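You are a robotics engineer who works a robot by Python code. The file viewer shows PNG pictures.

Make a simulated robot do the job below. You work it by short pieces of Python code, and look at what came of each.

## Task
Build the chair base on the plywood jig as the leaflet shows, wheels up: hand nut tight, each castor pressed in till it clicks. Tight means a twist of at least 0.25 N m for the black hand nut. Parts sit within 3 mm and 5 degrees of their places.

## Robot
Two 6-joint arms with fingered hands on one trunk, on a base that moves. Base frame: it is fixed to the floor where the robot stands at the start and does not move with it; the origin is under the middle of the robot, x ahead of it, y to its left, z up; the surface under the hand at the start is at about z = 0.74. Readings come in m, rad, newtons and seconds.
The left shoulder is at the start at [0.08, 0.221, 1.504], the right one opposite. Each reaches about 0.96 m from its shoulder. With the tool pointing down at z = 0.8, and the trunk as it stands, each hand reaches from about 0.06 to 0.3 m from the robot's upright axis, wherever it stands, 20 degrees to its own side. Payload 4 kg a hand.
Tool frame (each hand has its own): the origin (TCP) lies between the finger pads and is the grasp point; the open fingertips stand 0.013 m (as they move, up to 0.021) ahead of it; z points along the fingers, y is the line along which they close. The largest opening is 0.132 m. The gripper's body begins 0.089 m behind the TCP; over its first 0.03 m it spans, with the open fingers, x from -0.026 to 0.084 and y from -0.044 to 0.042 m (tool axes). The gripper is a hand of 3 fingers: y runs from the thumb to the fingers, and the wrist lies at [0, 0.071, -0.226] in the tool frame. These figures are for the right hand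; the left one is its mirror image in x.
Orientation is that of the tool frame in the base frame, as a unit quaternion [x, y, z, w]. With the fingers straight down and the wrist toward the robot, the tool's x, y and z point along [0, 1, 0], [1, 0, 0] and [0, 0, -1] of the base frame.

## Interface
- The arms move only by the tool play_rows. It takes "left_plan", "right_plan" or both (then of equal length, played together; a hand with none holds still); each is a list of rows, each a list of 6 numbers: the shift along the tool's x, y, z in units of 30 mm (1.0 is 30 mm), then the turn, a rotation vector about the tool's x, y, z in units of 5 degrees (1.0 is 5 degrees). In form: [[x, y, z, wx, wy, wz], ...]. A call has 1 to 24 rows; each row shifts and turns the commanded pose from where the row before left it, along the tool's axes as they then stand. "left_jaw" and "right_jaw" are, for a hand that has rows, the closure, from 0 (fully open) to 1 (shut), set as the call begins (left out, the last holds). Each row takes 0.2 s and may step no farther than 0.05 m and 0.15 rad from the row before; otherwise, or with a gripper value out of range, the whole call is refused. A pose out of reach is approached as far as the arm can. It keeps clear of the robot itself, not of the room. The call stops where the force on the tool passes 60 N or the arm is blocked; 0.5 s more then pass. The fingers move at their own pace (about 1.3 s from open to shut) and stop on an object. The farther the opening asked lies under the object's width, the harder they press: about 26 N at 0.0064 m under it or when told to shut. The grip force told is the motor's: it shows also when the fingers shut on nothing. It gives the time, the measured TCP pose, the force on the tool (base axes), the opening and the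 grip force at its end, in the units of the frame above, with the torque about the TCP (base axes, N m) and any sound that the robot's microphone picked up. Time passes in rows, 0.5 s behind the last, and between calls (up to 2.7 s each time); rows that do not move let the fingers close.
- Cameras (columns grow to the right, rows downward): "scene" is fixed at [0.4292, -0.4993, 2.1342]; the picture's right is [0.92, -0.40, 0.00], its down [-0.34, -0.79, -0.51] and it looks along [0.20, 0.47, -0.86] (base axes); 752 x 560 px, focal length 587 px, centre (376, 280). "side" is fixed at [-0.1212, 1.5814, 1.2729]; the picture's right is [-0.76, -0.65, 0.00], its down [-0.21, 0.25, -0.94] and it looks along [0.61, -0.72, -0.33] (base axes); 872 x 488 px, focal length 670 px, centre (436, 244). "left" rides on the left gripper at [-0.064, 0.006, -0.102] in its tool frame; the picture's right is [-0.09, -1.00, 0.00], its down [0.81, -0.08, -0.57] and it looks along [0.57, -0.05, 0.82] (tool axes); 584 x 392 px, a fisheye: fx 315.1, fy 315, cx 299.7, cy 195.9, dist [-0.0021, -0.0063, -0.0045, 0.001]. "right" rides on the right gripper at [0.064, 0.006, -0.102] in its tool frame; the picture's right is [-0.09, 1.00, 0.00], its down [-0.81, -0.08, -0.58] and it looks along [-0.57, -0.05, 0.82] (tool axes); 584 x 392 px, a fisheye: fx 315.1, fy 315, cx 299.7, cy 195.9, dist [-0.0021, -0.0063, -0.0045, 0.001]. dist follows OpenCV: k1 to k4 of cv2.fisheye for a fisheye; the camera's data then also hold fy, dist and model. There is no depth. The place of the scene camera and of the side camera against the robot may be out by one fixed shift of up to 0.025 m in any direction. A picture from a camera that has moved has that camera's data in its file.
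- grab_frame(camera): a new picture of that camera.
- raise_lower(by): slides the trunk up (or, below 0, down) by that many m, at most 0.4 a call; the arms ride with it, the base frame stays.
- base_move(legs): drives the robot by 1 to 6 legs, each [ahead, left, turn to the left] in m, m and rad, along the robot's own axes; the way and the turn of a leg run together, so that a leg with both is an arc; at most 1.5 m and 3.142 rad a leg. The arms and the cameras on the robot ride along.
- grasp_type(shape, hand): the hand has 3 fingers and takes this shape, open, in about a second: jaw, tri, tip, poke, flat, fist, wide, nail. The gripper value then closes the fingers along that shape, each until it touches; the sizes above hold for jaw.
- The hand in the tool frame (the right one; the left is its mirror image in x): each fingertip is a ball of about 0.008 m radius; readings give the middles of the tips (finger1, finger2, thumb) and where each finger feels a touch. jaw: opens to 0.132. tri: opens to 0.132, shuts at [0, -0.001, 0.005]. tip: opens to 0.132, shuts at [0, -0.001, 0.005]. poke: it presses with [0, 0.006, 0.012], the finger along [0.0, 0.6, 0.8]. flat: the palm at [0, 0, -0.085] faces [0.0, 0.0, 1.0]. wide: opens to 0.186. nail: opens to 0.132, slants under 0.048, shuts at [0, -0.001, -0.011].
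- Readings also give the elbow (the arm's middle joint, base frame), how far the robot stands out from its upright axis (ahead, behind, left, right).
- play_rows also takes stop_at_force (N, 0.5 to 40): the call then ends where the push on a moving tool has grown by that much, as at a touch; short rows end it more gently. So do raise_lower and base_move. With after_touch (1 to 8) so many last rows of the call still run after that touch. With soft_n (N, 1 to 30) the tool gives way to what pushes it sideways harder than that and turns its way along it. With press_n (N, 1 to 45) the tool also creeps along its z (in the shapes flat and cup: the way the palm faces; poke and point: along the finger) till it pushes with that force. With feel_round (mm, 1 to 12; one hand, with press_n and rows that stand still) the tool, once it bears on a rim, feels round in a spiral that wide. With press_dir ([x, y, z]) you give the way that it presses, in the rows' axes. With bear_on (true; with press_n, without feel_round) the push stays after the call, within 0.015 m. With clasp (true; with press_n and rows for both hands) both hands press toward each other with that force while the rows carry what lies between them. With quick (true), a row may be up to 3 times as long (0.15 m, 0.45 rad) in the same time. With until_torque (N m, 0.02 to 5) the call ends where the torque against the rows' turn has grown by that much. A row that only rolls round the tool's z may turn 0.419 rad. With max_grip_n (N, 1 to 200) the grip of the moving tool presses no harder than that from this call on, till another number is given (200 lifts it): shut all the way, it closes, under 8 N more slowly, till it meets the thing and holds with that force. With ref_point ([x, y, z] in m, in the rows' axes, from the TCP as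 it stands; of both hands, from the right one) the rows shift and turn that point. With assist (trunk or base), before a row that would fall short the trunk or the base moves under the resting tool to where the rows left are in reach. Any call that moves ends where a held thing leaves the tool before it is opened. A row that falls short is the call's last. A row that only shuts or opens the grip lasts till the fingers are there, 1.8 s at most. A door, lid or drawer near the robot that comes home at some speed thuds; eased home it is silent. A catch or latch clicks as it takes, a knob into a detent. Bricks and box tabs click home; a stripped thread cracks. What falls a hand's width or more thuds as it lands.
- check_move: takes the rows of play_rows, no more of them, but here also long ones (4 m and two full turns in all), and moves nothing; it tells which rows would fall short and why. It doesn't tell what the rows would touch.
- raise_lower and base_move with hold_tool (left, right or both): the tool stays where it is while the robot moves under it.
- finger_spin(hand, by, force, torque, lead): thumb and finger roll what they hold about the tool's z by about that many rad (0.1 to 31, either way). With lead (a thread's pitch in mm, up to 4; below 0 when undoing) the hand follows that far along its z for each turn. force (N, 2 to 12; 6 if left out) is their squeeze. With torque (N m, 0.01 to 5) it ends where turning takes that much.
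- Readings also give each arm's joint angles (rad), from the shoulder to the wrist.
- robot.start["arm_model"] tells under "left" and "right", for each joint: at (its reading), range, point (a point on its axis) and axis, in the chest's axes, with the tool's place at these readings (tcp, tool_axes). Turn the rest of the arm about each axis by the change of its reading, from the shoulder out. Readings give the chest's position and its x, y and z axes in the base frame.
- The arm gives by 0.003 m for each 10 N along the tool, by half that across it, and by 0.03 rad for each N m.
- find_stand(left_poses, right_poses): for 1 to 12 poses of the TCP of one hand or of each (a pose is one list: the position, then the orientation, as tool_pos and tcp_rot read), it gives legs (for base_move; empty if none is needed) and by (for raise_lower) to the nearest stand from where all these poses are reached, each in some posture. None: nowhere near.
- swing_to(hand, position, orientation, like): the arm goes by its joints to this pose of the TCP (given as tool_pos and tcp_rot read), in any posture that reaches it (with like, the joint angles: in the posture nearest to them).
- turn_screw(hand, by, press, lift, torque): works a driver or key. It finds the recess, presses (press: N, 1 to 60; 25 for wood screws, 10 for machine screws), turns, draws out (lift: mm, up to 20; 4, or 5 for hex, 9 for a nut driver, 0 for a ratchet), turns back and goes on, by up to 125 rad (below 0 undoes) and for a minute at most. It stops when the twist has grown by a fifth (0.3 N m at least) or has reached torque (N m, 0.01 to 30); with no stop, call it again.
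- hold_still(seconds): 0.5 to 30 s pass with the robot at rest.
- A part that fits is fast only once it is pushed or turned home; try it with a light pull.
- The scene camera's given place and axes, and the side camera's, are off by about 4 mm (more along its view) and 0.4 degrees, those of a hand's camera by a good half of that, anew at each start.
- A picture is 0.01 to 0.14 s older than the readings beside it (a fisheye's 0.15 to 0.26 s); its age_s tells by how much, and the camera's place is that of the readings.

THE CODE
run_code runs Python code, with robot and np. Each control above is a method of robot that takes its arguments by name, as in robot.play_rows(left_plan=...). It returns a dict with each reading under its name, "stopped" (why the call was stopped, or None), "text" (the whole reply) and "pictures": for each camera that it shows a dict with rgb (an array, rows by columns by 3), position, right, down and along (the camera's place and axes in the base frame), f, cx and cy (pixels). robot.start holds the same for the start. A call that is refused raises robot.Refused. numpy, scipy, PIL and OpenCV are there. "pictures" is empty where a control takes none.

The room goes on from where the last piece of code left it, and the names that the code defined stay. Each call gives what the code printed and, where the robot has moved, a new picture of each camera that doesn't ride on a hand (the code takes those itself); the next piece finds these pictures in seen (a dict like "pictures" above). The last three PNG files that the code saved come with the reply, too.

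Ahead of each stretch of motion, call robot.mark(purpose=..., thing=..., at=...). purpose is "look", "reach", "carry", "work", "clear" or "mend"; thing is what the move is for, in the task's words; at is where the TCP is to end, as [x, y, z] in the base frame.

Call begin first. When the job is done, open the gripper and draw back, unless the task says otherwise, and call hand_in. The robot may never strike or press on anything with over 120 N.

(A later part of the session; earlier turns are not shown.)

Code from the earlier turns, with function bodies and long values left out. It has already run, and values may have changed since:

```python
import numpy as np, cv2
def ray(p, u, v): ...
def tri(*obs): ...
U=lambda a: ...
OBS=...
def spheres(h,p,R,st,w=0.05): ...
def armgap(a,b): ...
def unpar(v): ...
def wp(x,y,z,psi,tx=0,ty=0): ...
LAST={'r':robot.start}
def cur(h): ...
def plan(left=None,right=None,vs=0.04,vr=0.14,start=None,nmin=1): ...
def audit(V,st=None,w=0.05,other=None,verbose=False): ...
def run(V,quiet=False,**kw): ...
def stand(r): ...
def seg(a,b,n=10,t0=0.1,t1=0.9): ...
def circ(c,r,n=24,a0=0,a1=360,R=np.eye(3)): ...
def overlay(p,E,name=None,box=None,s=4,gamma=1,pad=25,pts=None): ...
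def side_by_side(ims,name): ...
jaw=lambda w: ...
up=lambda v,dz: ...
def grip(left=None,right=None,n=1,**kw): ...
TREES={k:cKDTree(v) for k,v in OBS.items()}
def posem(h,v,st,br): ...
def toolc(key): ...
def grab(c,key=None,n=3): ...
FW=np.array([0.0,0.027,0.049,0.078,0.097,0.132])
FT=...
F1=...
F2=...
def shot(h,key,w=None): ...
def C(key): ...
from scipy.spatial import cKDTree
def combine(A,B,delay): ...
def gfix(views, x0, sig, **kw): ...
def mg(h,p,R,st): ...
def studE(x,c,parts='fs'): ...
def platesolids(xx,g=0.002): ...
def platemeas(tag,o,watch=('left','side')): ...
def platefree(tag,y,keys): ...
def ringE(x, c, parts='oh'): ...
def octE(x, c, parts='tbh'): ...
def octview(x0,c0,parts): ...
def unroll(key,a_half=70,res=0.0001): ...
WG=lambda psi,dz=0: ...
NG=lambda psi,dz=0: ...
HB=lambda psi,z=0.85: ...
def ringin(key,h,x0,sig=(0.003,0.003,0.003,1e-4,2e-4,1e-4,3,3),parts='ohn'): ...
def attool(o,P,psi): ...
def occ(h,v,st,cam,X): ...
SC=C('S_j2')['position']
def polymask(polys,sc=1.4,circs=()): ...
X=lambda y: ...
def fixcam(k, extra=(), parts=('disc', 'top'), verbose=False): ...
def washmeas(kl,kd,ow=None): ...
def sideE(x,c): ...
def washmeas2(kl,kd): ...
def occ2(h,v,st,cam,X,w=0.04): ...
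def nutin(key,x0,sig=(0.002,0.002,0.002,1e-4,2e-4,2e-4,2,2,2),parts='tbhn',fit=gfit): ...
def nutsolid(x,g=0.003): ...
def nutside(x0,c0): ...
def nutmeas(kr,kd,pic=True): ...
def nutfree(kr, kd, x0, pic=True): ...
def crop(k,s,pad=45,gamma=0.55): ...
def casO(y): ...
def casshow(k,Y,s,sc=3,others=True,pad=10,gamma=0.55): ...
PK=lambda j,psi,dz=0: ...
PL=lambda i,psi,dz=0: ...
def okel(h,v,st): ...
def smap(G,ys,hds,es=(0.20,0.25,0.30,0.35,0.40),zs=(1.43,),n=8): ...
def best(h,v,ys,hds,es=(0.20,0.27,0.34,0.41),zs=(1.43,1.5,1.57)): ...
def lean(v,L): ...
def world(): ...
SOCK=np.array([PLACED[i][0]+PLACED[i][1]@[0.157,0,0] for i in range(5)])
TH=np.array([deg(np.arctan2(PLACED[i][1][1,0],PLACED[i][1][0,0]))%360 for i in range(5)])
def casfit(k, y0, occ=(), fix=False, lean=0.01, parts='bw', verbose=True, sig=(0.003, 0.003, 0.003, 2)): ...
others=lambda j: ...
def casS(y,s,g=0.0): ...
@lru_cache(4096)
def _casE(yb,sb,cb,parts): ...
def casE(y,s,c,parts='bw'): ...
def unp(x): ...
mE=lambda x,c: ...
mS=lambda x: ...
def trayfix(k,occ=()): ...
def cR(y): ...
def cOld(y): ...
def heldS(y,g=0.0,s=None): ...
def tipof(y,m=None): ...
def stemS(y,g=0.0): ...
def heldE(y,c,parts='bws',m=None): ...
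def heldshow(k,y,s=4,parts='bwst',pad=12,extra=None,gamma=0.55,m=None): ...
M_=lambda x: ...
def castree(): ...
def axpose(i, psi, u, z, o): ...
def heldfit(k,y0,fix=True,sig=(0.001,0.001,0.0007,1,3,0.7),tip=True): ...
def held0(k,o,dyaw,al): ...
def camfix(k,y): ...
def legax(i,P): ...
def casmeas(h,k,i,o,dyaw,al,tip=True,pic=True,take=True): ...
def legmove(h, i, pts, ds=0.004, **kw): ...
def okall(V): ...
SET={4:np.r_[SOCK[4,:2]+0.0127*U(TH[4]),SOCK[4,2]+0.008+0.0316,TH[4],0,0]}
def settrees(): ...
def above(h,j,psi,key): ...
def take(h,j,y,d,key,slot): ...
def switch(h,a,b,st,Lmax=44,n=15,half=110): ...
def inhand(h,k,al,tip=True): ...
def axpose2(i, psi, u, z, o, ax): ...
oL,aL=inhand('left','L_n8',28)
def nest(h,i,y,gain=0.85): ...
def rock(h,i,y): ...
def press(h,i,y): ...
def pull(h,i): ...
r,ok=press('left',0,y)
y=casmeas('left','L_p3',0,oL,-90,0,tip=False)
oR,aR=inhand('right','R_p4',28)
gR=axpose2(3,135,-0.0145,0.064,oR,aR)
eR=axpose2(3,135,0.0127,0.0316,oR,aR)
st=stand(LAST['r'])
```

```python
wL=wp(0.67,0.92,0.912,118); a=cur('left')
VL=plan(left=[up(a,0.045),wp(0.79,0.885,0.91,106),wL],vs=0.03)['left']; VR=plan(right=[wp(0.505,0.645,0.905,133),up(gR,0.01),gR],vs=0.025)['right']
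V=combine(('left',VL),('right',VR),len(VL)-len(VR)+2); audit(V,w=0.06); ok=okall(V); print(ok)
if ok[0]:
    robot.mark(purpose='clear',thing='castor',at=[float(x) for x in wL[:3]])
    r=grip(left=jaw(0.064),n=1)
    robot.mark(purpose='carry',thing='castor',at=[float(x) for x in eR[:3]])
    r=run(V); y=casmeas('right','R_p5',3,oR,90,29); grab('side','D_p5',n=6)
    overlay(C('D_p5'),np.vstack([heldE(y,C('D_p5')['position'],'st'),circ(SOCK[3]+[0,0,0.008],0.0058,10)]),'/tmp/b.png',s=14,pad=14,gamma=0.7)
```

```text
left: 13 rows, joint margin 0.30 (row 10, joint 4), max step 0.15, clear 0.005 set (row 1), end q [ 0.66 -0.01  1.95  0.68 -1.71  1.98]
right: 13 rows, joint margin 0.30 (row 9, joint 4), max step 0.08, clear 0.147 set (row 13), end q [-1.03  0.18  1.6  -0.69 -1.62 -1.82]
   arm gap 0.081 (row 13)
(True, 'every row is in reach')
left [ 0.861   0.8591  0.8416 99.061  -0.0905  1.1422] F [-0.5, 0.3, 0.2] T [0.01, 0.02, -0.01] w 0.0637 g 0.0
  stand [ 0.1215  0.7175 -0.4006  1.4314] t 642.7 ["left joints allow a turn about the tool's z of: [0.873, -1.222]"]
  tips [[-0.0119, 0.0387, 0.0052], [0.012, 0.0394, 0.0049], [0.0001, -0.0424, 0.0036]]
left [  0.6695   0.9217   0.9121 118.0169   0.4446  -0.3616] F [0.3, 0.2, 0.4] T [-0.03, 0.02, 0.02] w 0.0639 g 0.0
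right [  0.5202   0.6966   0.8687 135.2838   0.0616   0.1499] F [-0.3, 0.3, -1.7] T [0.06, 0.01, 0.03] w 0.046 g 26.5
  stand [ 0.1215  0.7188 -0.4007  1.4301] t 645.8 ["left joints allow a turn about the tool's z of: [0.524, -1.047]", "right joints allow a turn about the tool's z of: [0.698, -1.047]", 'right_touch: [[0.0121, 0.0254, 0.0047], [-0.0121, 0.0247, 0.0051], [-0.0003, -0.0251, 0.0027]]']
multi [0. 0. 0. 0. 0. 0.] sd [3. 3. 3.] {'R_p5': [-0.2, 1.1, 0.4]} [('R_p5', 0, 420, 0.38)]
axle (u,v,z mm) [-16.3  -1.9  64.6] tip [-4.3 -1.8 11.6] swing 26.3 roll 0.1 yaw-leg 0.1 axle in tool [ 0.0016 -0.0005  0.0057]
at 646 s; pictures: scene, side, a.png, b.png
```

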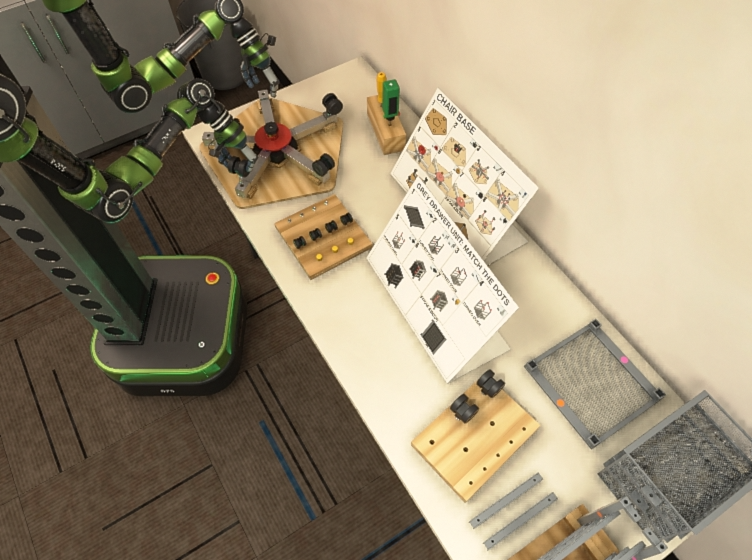

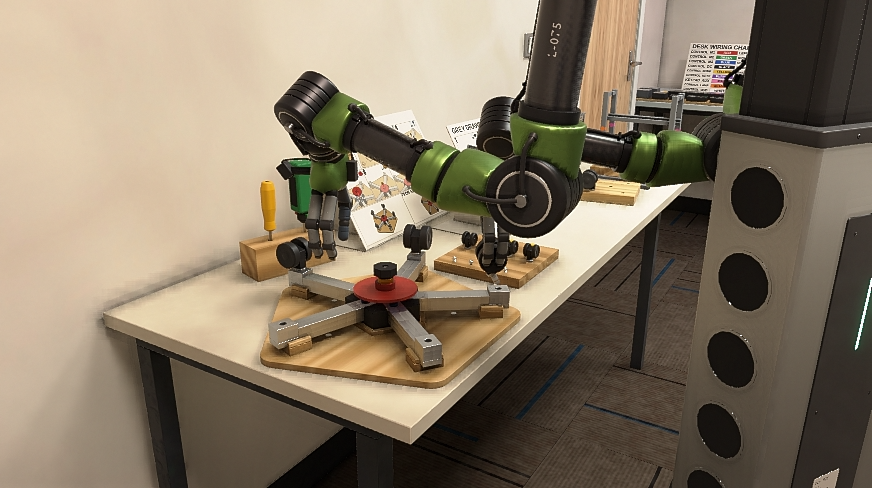

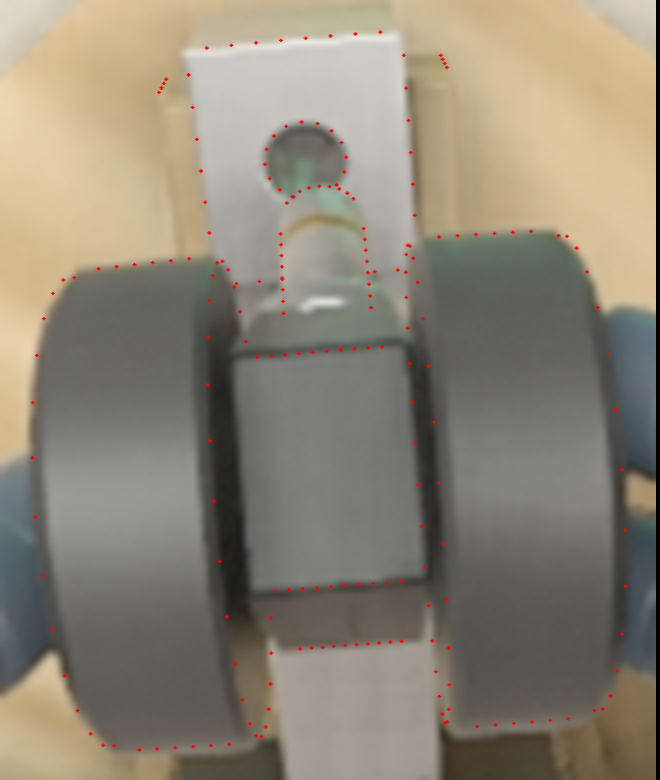

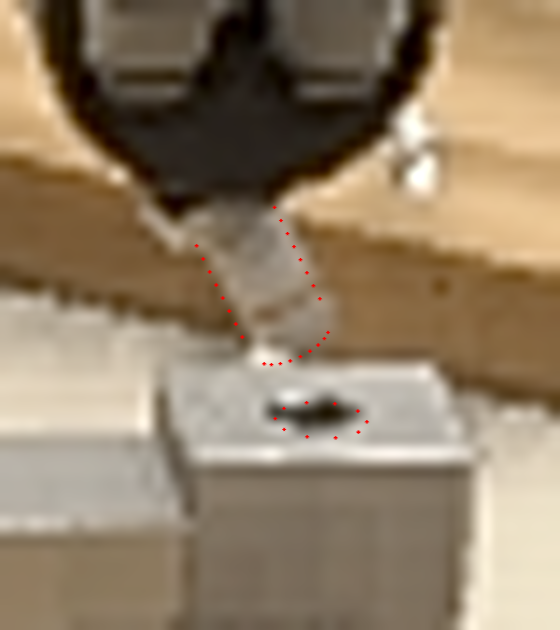

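```python
def hover(h,i,y):
    t=legax(i,tipof(y))*1e3; d=np.array([0.9*(0.3-t[0]),-0.9*t[1],4.8-t[2]]); assert np.hypot(*d[:2])<7 and -14<d[2]<0
    return legmove(h,i,[d*[1,1,0.5],d],ds=0.005)
r=hover('right',3,y); y=casmeas('right','R_p6',3,oR,90,y[4]); t=legax(3,tipof(y))*1e3
if np.hypot(t[0]-0.4,t[1])<1.8:
    r=nest('right',3,y); y=casmeas('right','R_p7',3,oR,90,y[4]+1)
grab('side','D_p7',n=6); overlay(C('D_p7'),np.vstack([heldE(y,C('D_p7')['position'],'st'),circ(SOCK[3]+[0,0,0.008],0.0058,10)]),'/tmp/b.png',s=14,pad=14,gamma=0.7)
```

```text
right [  0.5182   0.6919   0.8621 135.2838   0.0616   0.1499] F [-0.7, -0.3, -1.6] T [0.0, 0.01, -0.02] w 0.046 g 25.4
  stand [ 0.1216  0.719  -0.4007  1.4301] t 646.9 ["right joints allow a turn about the tool's z of: [0.698, -1.047]", 'right_touch: [[0.0117, 0.0254, 0.0036], [-0.0123, 0.0248, 0.0051], [0.0005, -0.0253, 0.0028]]']
multi [0. 0. 0. 0. 0. 0.] sd [3. 3. 3.] {'R_p6': [-1.2, 0.1, -0.2]} [('R_p6', 0, 443, 0.39)]
axle (u,v,z mm) [-10.1  -0.   57.7] tip [3.1 0.  5. ] swing 27.5 roll 0.0 yaw-leg 0.1 axle in tool [ 0.0019 -0.0005  0.005 ]
at 647 s; pictures: scene, side, a.png, b.png
```

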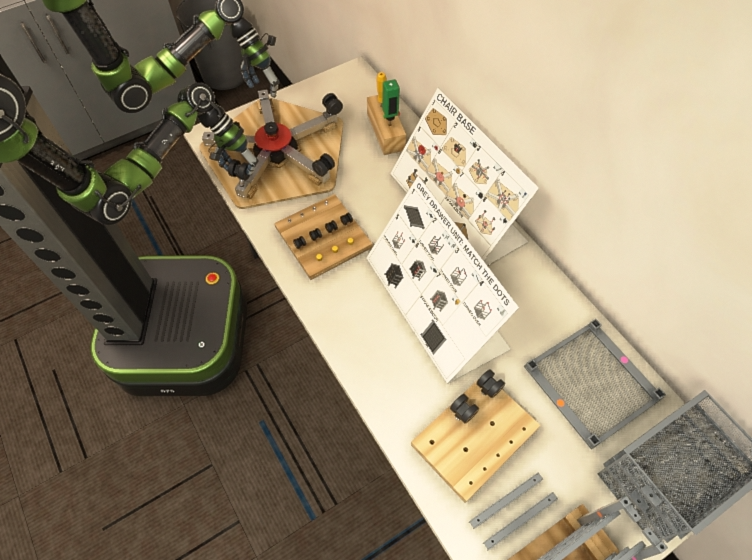

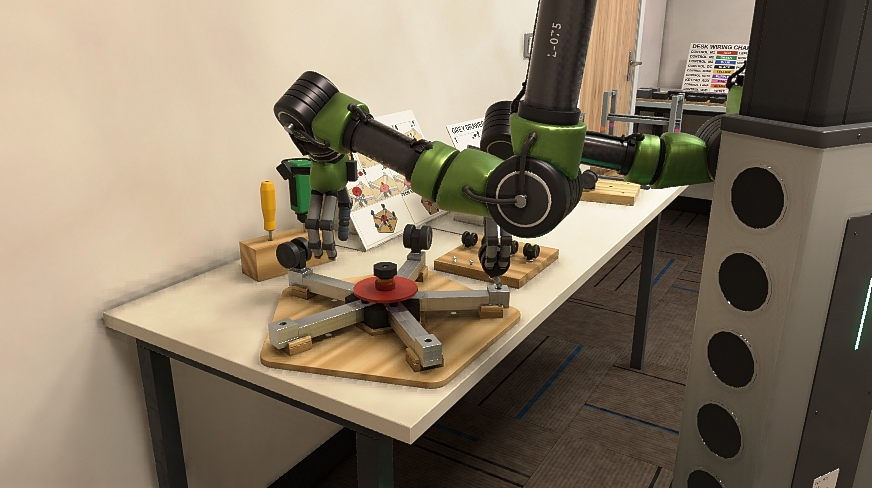

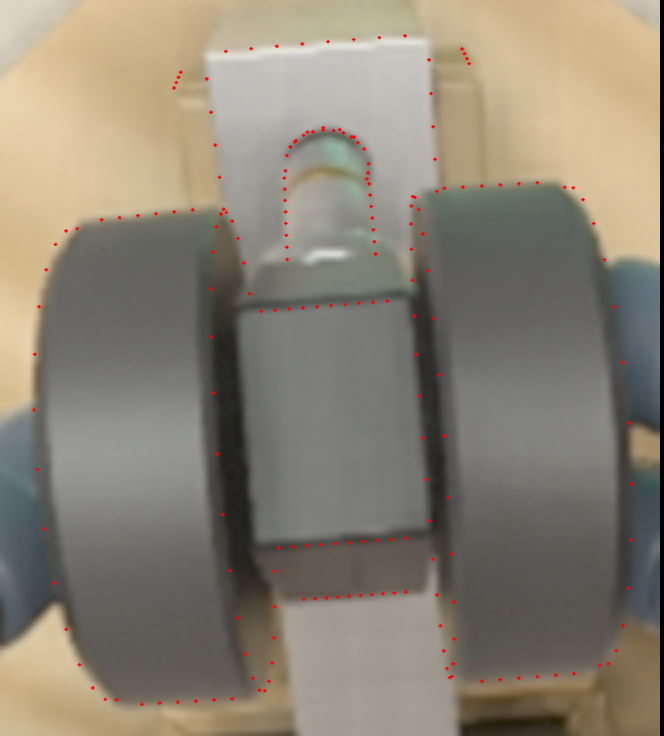

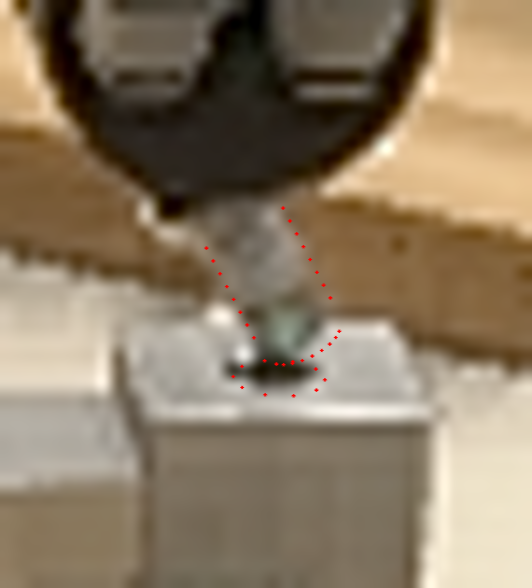

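```python
r=legmove('right',3,[[-1.8,0,-1.2],[-1.8,0,-5.3],[-0.8,0,-8.6]],ds=0.0018,stop_at_force=2.2)
y=casmeas('right','R_p8',3,oR,90,y[4]+0.5); grab('side','D_p8',n=6)
overlay(C('D_p8'),np.vstack([heldE(y,C('D_p8')['position'],'st'),circ(SOCK[3]+[0,0,0.008],0.0058,10)]),'/tmp/b.png',s=14,pad=14,gamma=0.7)
```

```text
STOPPED: stopped in row 7 (right hand): the force on the tool changed by as much as was asked; the commanded pose now lies on the row's line, as far along as the tool got
right [  0.5187   0.6931   0.8552 135.2838   0.0616   0.1499] F [-0.3, 0.0, -0.4] T [0.0, -0.03, -0.02] w 0.046 g 25.6
  stand [ 0.1216  0.7191 -0.4007  1.4301] t 649.0 ["right joints allow a turn about the tool's z of: [0.698, -1.047]", "stopped in row 7 (right hand): the force on the tool changed by as much as was asked; the commanded pose now lies on the row's line, as far along as the tool got", 'right_touch: [[0.0109, 0.0251, 0.004], [-0.0115, 0.0257, 0.0047], [-0.0004, -0.0254, 0.0031]]']
multi [0. 0. 0. 0. 0. 0.] sd [3. 3. 3.] {'R_p8': [-0.2, -0.1, -1.9]} [('R_p8', 0, 438, 0.38)]
axle (u,v,z mm) [-11.8   0.5  49.4] tip [ 0.9  0.5 -3.4] swing 27.0 roll 0.0 yaw-leg 0.1 axle in tool [ 0.0016 -0.0006  0.0055]
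at 649 s; pictures: scene, side, a.png, b.png
```

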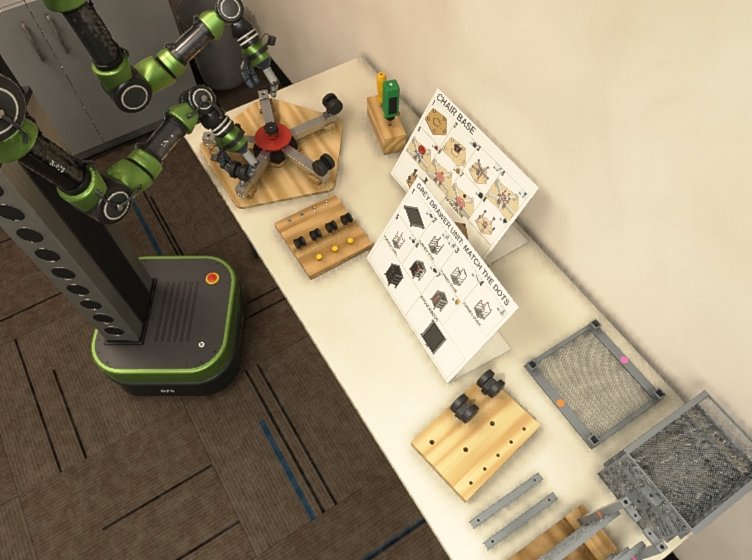

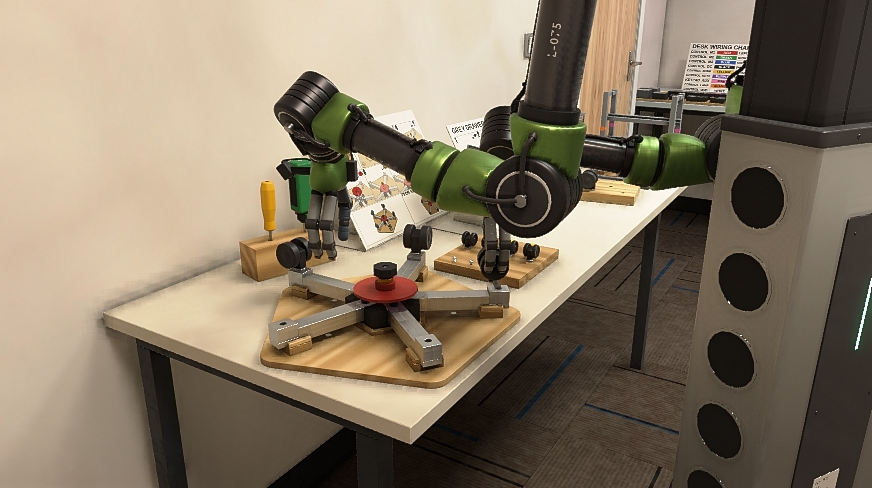

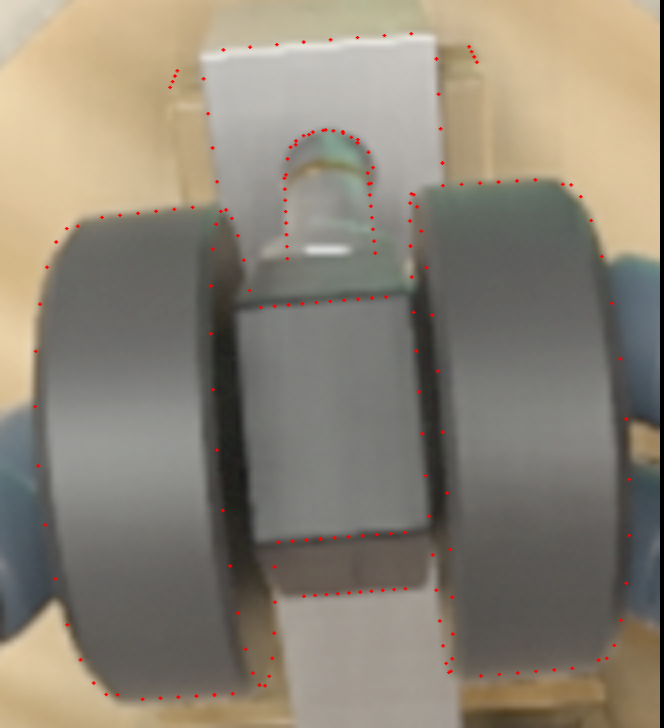

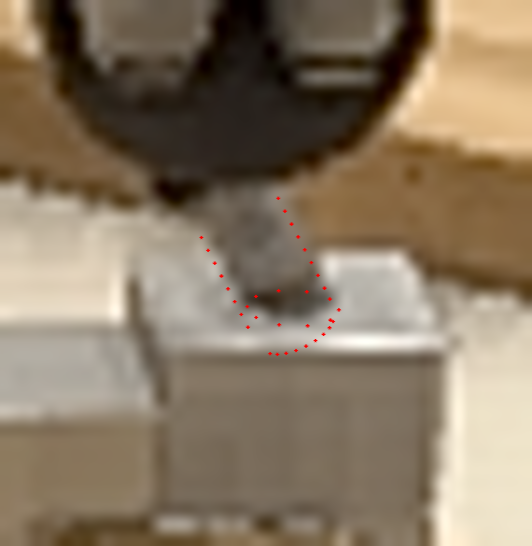

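```python
r=rock('right',3,y); y=casmeas('right','R_p9',3,oR,90,0.5,tip=False); grab('side','D_p9',n=4); ks=['D_p9']
if not r['stopped'] and legax(3,tipof(y))[2]<-0.005 and abs(r['right_force'][2])<5:
    r,ok=press('right',3,y); grab('side','D_q0',n=4); ks.append('D_q0')
    if ok: r=pull('right',3); grab('side','D_q1',n=4); ks.append('D_q1')
    y=casmeas('right','R_q1',3,oR,90,0,tip=False)
side_by_side([overlay(C(k),np.vstack([circ(SOCK[3]+[0,0,0.008],0.0058,10)]),None,s=12,pad=20,gamma=0.7) for k in ks],'/tmp/b.png')
```

```text
right [  0.5027   0.6758   0.8535 135.178    0.1058   0.044 ] F [0.2, -0.5, -0.7] T [-0.09, -0.05, -0.01] w 0.0458 g 25.7
  stand [ 0.1217  0.7186 -0.4007  1.4301] t 651.4 ["right joints allow a turn about the tool's z of: [0.698, -1.047]", 'right_touch: [[0.0117, 0.0252, 0.0054], [-0.0123, 0.0258, 0.0046], [-0.0002, -0.0251, 0.0032]]']
multi [0. 0. 0. 0. 0. 0.] sd [3. 3. 3.] {'R_p9': [-1.0, 1.7, -1.3]} [('R_p9', 0, 439, 0.37)]
axle (u,v,z mm) [11.2 -1.1 47.5] tip [-0.2 -0.7 -5.6] swing 1.4 roll 0.5 yaw-leg 0.2 axle in tool [ 0.0017 -0.0004  0.0054]
right [  0.5029   0.6746   0.8368 135.2838   0.1058   0.0441] F [-1.8, 0.6, 10.6] T [0.01, 0.08, 0.06] w 0.0459 g 25.9
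  stand [ 0.1204  0.7185 -0.4007  1.4307] t 653.5 ["right joints allow a turn about the tool's z of: [0.698, -1.047]", 'heard: snap', 'right_touch: [[0.0118, 0.0254, 0.0046], [-0.0121, 0.0246, 0.0047], [-0.0011, -0.0248, 0.0028]]']
heard ['heard: snap']
right [  0.5018   0.6752   0.8379 135.2838   0.1058   0.0441] F [3.4, 1.2, -5.7] T [0.0, -0.03, 0.04] w 0.0458 g 26.2
  stand [ 0.1213  0.7191 -0.4006  1.4309] t 654.8 ["right joints allow a turn about the tool's z of: [0.698, -1.047]", 'right_touch: [[0.012, 0.0249, 0.0049], [-0.0114, 0.0252, 0.0048], [-0.0002, -0.025, 0.0035]]']
pull 5.7 N, hand rose 1.1 mm
multi [0. 0. 0. 0. 0. 0.] sd [3. 3. 3.] {'R_q1': [0.2, 1.6, -1.9]} [('R_q1', 0, 385, 0.43)]
axle (u,v,z mm) [11.  -0.2 31.4] tip [ -1.1   0.  -21.6] swing 0.7 roll 0.2 yaw-leg 0.1 axle in tool [ 0.0016 -0.0007  0.0056]
at 655 s; pictures: scene, side, a.png, b.png
```

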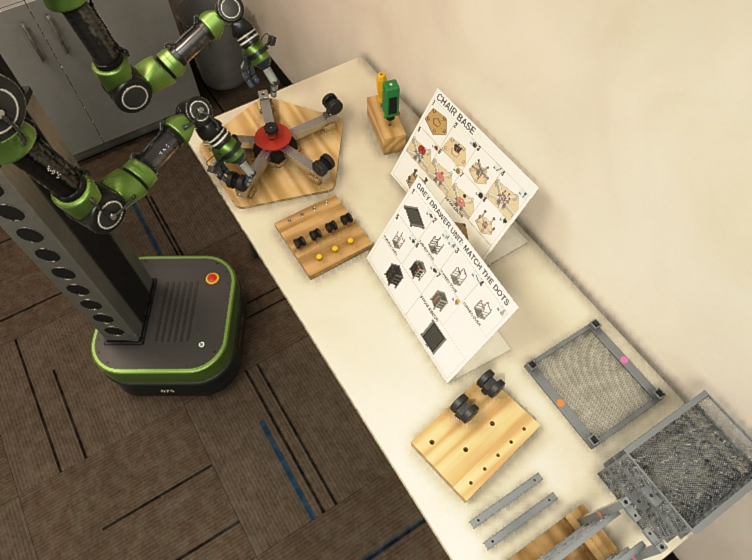

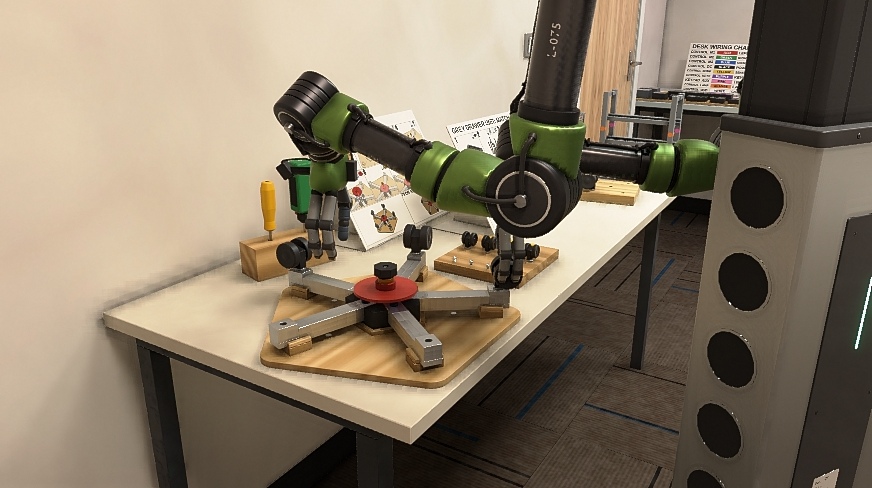

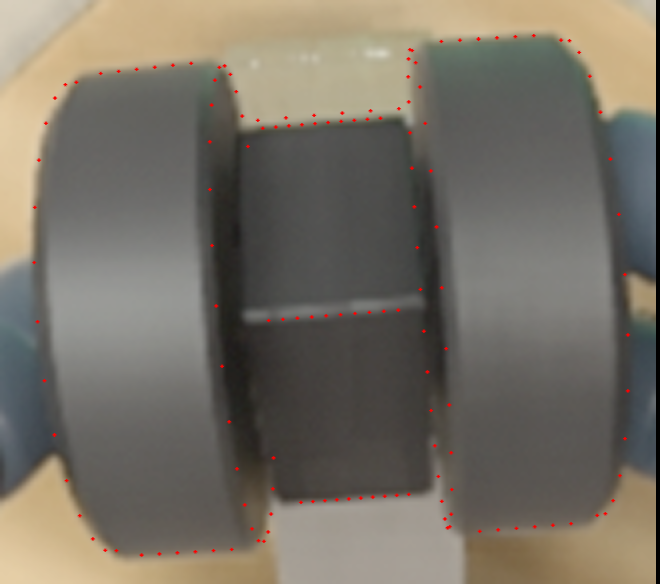

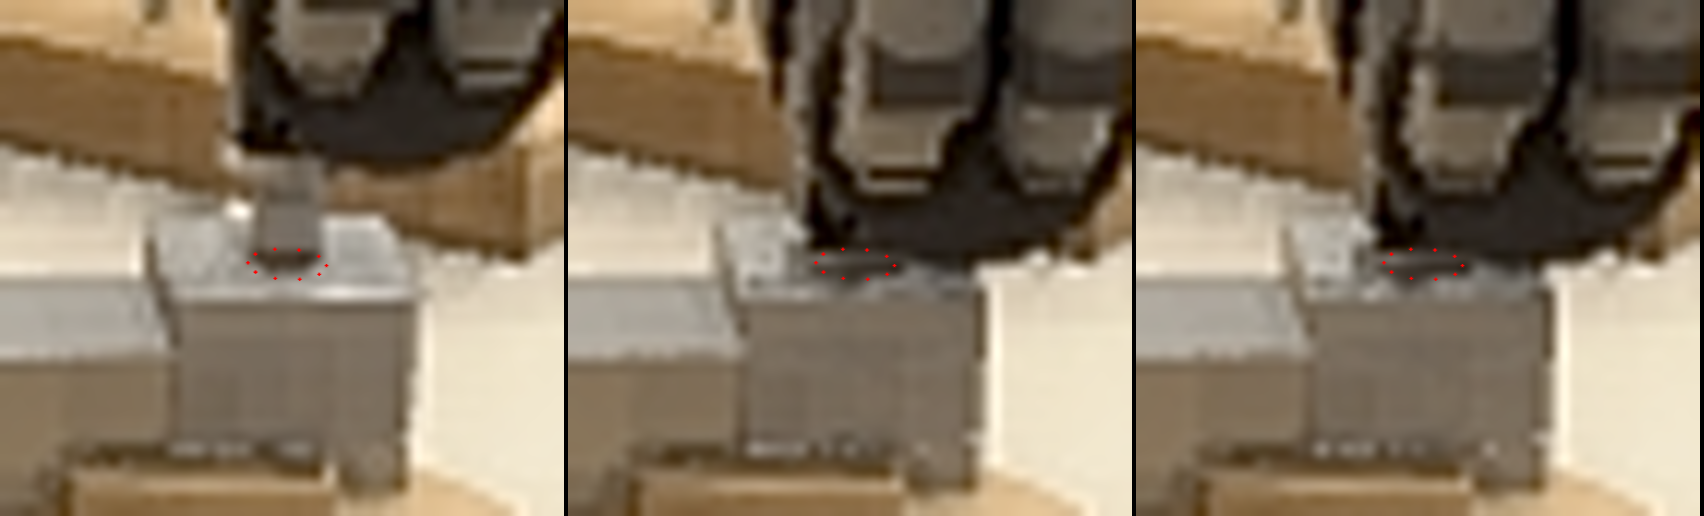

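```python
SET[3]=np.r_[SOCK[3,:2]+0.0127*U(TH[3]),SOCK[3,2]+0.008+0.0316,TH[3],0,0]; settrees()
D=OBS['leafD']; 
for z in (0.75,0.8,0.86,0.92,1.0):
    Q=D[np.abs(D[:,2]-z)<0.008]; Q=Q[Q[:,1]<Q[:,1].min()+0.03]; print(z,Q[Q[:,0].argmin()].round(3),Q[Q[:,1].argmin()].round(3),Q[Q[:,0].argmax()].round(3))
for st in (np.array([0.256,0.0,-0.3,1.43]),np.array([0.297,0.0,-0.2,1.43])):
  for h in ('left','right'):
    for j in (1,2):
        o=[]
        for dz in (0,0.04,0.1):
            c,r_=spheres(h,*unpar(PK(j,109,dz)),st,0.064); d_=TREES['leafD'].query(c)[0]-r_; o.append((round(d_.min(),3),int(d_.argmin()),round(posem(h,PK(j,109,dz),st,1),2)))
        print(st[:3],h,j,o)
ims=[]
for k,box,s in (('C_n3',(430,290,540,420),7),('D_n3',(480,130,640,240),6)):
    p=C(k); Q=D[D[:,1]<-0.03]; ims.append(overlay(p,np.c_[Q,0*Q][::3],None,box=box,s=s,gamma=0.8))
side_by_side(ims,'/tmp/a.png')
```

```text
0.75 [ 0.799 -0.05   0.744] [ 0.802 -0.079  0.744] [ 0.807 -0.079  0.753]
0.8 [ 0.828 -0.047  0.795] [ 0.831 -0.076  0.795] [ 0.836 -0.076  0.804]
0.86 [ 0.861 -0.043  0.855] [ 0.864 -0.073  0.855] [ 0.869 -0.072  0.864]
0.92 [ 0.895 -0.04   0.915] [ 0.898 -0.069  0.915] [ 0.903 -0.068  0.924]
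1.0 [ 0.943 -0.034  1.   ] [ 0.946 -0.064  1.   ] [ 0.946 -0.064  1.   ]
[ 0.256  0.    -0.3  ] left 1 [(np.float64(0.051), 8, np.float64(0.57)), (np.float64(0.067), 8, np.float64(0.51)), (np.float64(0.093), 3, np.float64(0.44))]
[ 0.256  0.    -0.3  ] left 2 [(np.float64(-0.001), 10, np.float64(0.51)), (np.float64(0.001), 9, np.float64(0.6)), (np.float64(0.019), 8, np.float64(0.61))]
[ 0.256  0.    -0.3  ] right 1 [(np.float64(0.051), 8, np.float64(0.52)), (np.float64(0.067), 8, np.float64(0.43)), (np.float64(0.093), 8, np.float64(0.3))]
[ 0.256  0.    -0.3  ] right 2 [(np.float64(-0.001), 10, -1), (np.float64(0.001), 9, np.float64(0.25)), (np.float64(0.019), 8, np.float64(0.41))]
[ 0.297  0.    -0.2  ] left 1 [(np.float64(0.051), 8, np.float64(0.51)), (np.float64(0.067), 8, np.float64(0.46)), (np.float64(0.093), 3, np.float64(0.39))]
[ 0.297  0.    -0.2  ] left 2 [(np.float64(-0.001), 10, np.float64(0.55)), (np.float64(0.001), 9, np.float64(0.63)), (np.float64(0.019), 8, np.float64(0.56))]
[ 0.297  0.    -0.2  ] right 1 [(np.float64(0.051), 8, np.float64(0.44)), (np.float64(0.067), 8, np.float64(0.35)), (np.float64(0.093), 8, np.float64(0.22))]
[ 0.297  0.    -0.2  ] right 2 [(np.float64(-0.001), 10, np.float64(0.43)), (np.float64(0.001), 9, np.float64(0.44)), (np.float64(0.019), 8, np.float64(0.31))]
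at 655 s; pictures: a.png
```

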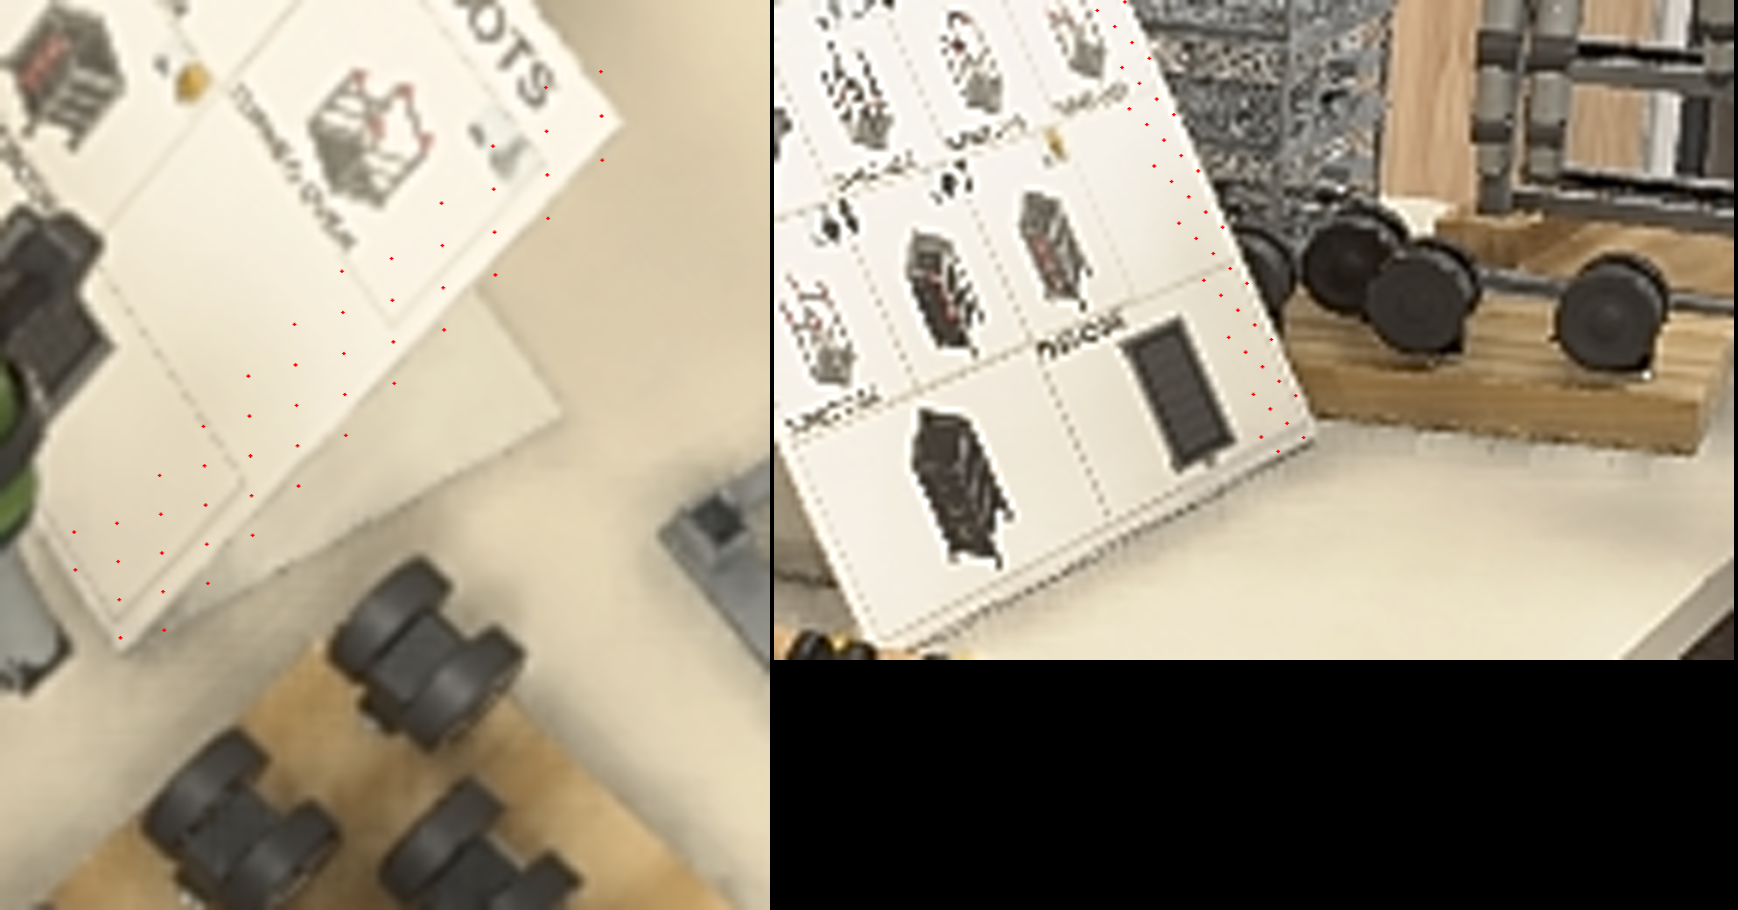

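```python
pc,pd=C('C_n3'),C('D_n3')
ims=[overlay(pd,None,None,box=(505,95,585,215),s=7,gamma=0.8),overlay(C('L_m1'),None,None,box=(380,160,500,300),s=6,gamma=0.8)]
side_by_side(ims,'/tmp/a.png')
B,e=tri((pc,430+120/7,290+652/7),(pd,480+(1314-774)/6,130+441/6)); print('bottom',B,e)
E0=lambda x:seg(x[:3],x[3:6],30,0.05,0.95)
print(FW); print(FT.shape); 
pr=C('R_n4'); p,R=toolc('R_n4')
for nm,F,x in (('thumb',FT,0.0),('f1',F1,0.012),('f2',F2,-0.012)):
    Q=np.array([[np.interp(0.0647,FW,F[:,j,k]) for k in(0,1)] for j in range(4)])/2; o=[]
    for j,(u,v) in enumerate(Q):
        c,d=ray(pr,u,v); c=R.T@(c-p); d=R.T@d; o.append((c+d*(x+(0.009 if j in(1,2) else 0)-c[0])/d[0]).round(4).tolist())
    print(nm,o)
overlay(pr,None,'/tmp/b.png',box=(0,0,584,392),s=2.5,gamma=0.6)
```

```text
bottom [ 0.7982 -0.074   0.7421] [0.0006 0.0006]
[0.    0.027 0.049 0.078 0.097 0.132]
(6, 4, 2)
thumb [[0.0, -0.0444, 0.0066], [0.009, -0.0426, -0.0252], [0.009, -0.0603, -0.049], [0.0, -0.0356, -0.0825]]
f1 [[0.012, 0.041, 0.0064], [0.021, 0.0502, -0.0186], [0.021, 0.055, -0.0496], [0.012, 0.0322, -0.0902]]
f2 [[-0.012, 0.0409, 0.0048], [-0.003, 0.0474, -0.019], [-0.003, 0.053, -0.0458], [-0.012, 0.0377, -0.0822]]
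at 655 s; pictures: a.png, b.png
```

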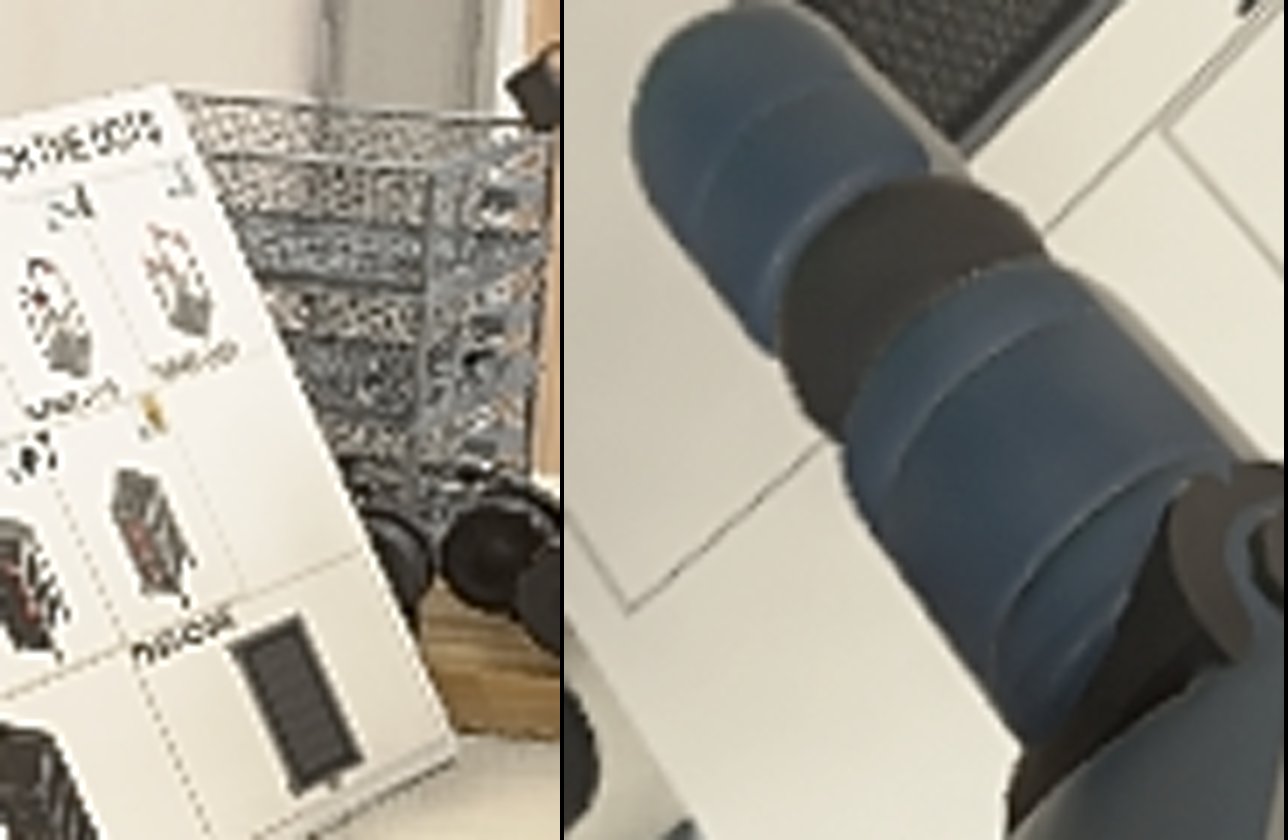

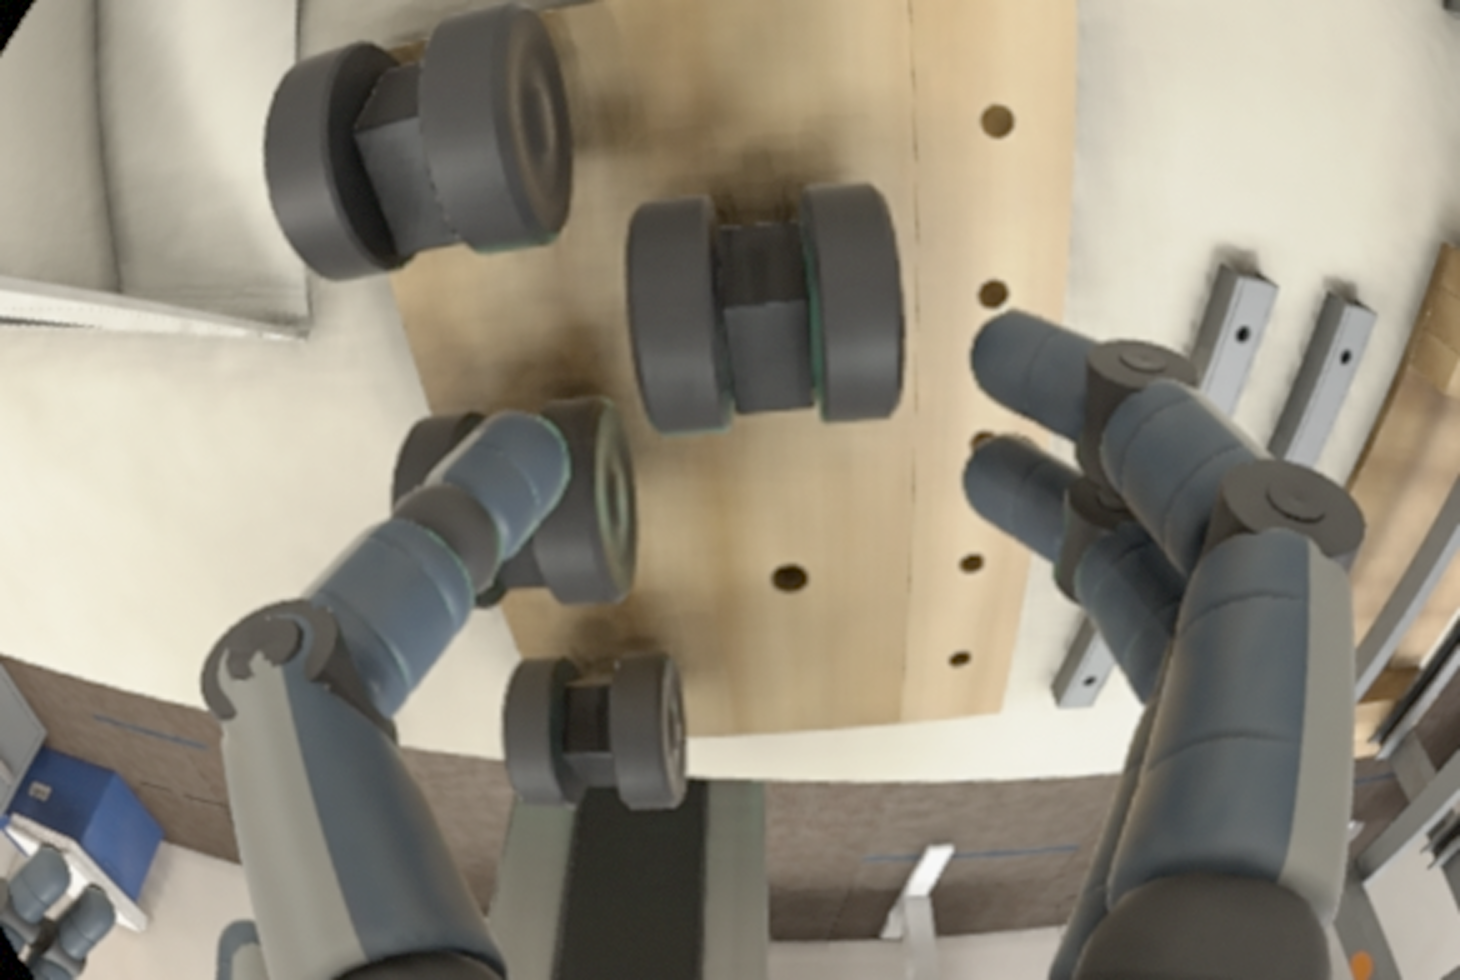

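```python
T,e=tri((pc,430+622/7,290+122/7),(pd,505+172/7,95+85/7)); print('top',T,e)
x=gfix([(k,'rgb',lambda x,c:E0(x)) for k in ('C_n3','D_n3','L_m1','R_n4')],np.r_[B,T],[0.002]*6,srs=(3,2),sp=0.0005,sr_=0.0008); B,T=x[:3],x[3:]
along=np.array([-0.104,0.995,0]); PAN=np.array([B+(T-B)*t+along*s for t in np.linspace(0,1,120) for s in np.arange(0,0.2,0.003)]); nrm=np.cross(T-B,along); nrm/=np.linalg.norm(nrm); nrm*=np.sign(nrm[0])
PAN=np.vstack([PAN,PAN+0.004*nrm]); PT=cKDTree(PAN)
def handpts(h,w):
    sg=-1 if h=='left' else 1; P=[]
    k=np.interp(w,[0.045,0.0647],[0.0505,0.055]); m=w/2+0.0168
    for x,Q in ((0.012,[(w/2+0.008,0.005),(m,-0.019),(k,-0.049),(0.032,-0.09)]),(-0.012,[(w/2+0.008,0.005),(m,-0.019),(k,-0.049),(0.032,-0.09)]),(0,[(-w/2-0.009,0.004),(-m+0.002,-0.024),(-k-0.005,-0.049),(-0.035,-0.085)])):
        for a,b,r0,r1 in zip(Q[:-1],Q[1:],(0.010,0.0115,0.0135),(0.0115,0.0135,0.013)):
            for t in np.linspace(0,1,6): P.append([x,a[0]+(b[0]-a[0])*t,a[1]+(b[1]-a[1])*t,r0+(r1-r0)*t])
    P+=[[0,0,-0.115,0.047],[0,0.02,-0.16,0.042],[0,0.045,-0.195,0.042],[0,0.071,-0.226,0.058],[sg*0.066,0.006,-0.108,0.022]]
    return np.array(P)
def gap(h,v,w):
    p,R=unpar(v); P=handpts(h,w); d=PT.query(P[:,:3]@R.T+p)[0]-P[:,3]; return round(d.min()*1e3,1),int(d.argmin())
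for L in (0,4,7,10):
    for w in (0.064,0.058):
        v=PK(2,110); v[4:]=L*U(110); print('lean',L,'w',w,[gap('left',up(v,dz),w) for dz in (0,0.02,0.04,0.07,0.11)])
ims=[overlay(C(k),E0(x),None,s=s_,gamma=1.3,pad=10) for k,s_ in (('C_n3',6),('D_n3',5))]; side_by_side(ims,'/tmp/a.png')
```

```text
top [ 0.9452 -0.0614  1.0054] [0.0023 0.0023]
gfit [0.7973, -0.0757, 0.7427, 0.9468, -0.0607, 1.0045] 
  sd [0.0011, 0.0005, 0.0017, 0.0011, 0.0005, 0.0018] {'C_n3': [0.2, -0.4, -0.1], 'D_n3': [0.5, 0.4, -0.3], 'L_m1': [0.0, 0.1, -0.0], 'R_n4': [-0.8, -0.0, 0.5]} [('C_n3', 30, 0.1), ('D_n3', 30, 0.12), ('L_m1', 15, 0.13), ('R_n4', 13, 0.06)]
lean 0 w 0.064 [(np.float64(-3.7), 29), (np.float64(-1.8), 29), (np.float64(2.5), 26), (np.float64(10.0), 22), (np.float64(22.1), 18)]
lean 0 w 0.058 [(np.float64(-2.4), 29), (np.float64(-0.8), 29), (np.float64(4.2), 27), (np.float64(11.9), 23), (np.float64(23.9), 18)]
lean 4 w 0.064 [(np.float64(-0.2), 29), (np.float64(1.5), 28), (np.float64(5.0), 25), (np.float64(11.7), 21), (np.float64(22.9), 18)]
lean 4 w 0.058 [(np.float64(1.1), 29), (np.float64(2.7), 29), (np.float64(6.9), 26), (np.float64(13.7), 22), (np.float64(24.6), 18)]
lean 7 w 0.064 [(np.float64(2.6), 29), (np.float64(4.0), 28), (np.float64(6.7), 25), (np.float64(12.8), 21), (np.float64(23.5), 18)]
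lean 7 w 0.058 [(np.float64(3.9), 29), (np.float64(5.4), 29), (np.float64(8.9), 26), (np.float64(14.9), 22), (np.float64(25.1), 18)]
lean 10 w 0.064 [(np.float64(5.4), 29), (np.float64(6.6), 27), (np.float64(8.3), 23), (np.float64(13.8), 20), (np.float64(24.3), 18)]
lean 10 w 0.058 [(np.float64(6.7), 29), (np.float64(8.1), 28), (np.float64(10.8), 25), (np.float64(16.0), 21), (np.float64(25.8), 18)]
at 655 s; pictures: a.png
```

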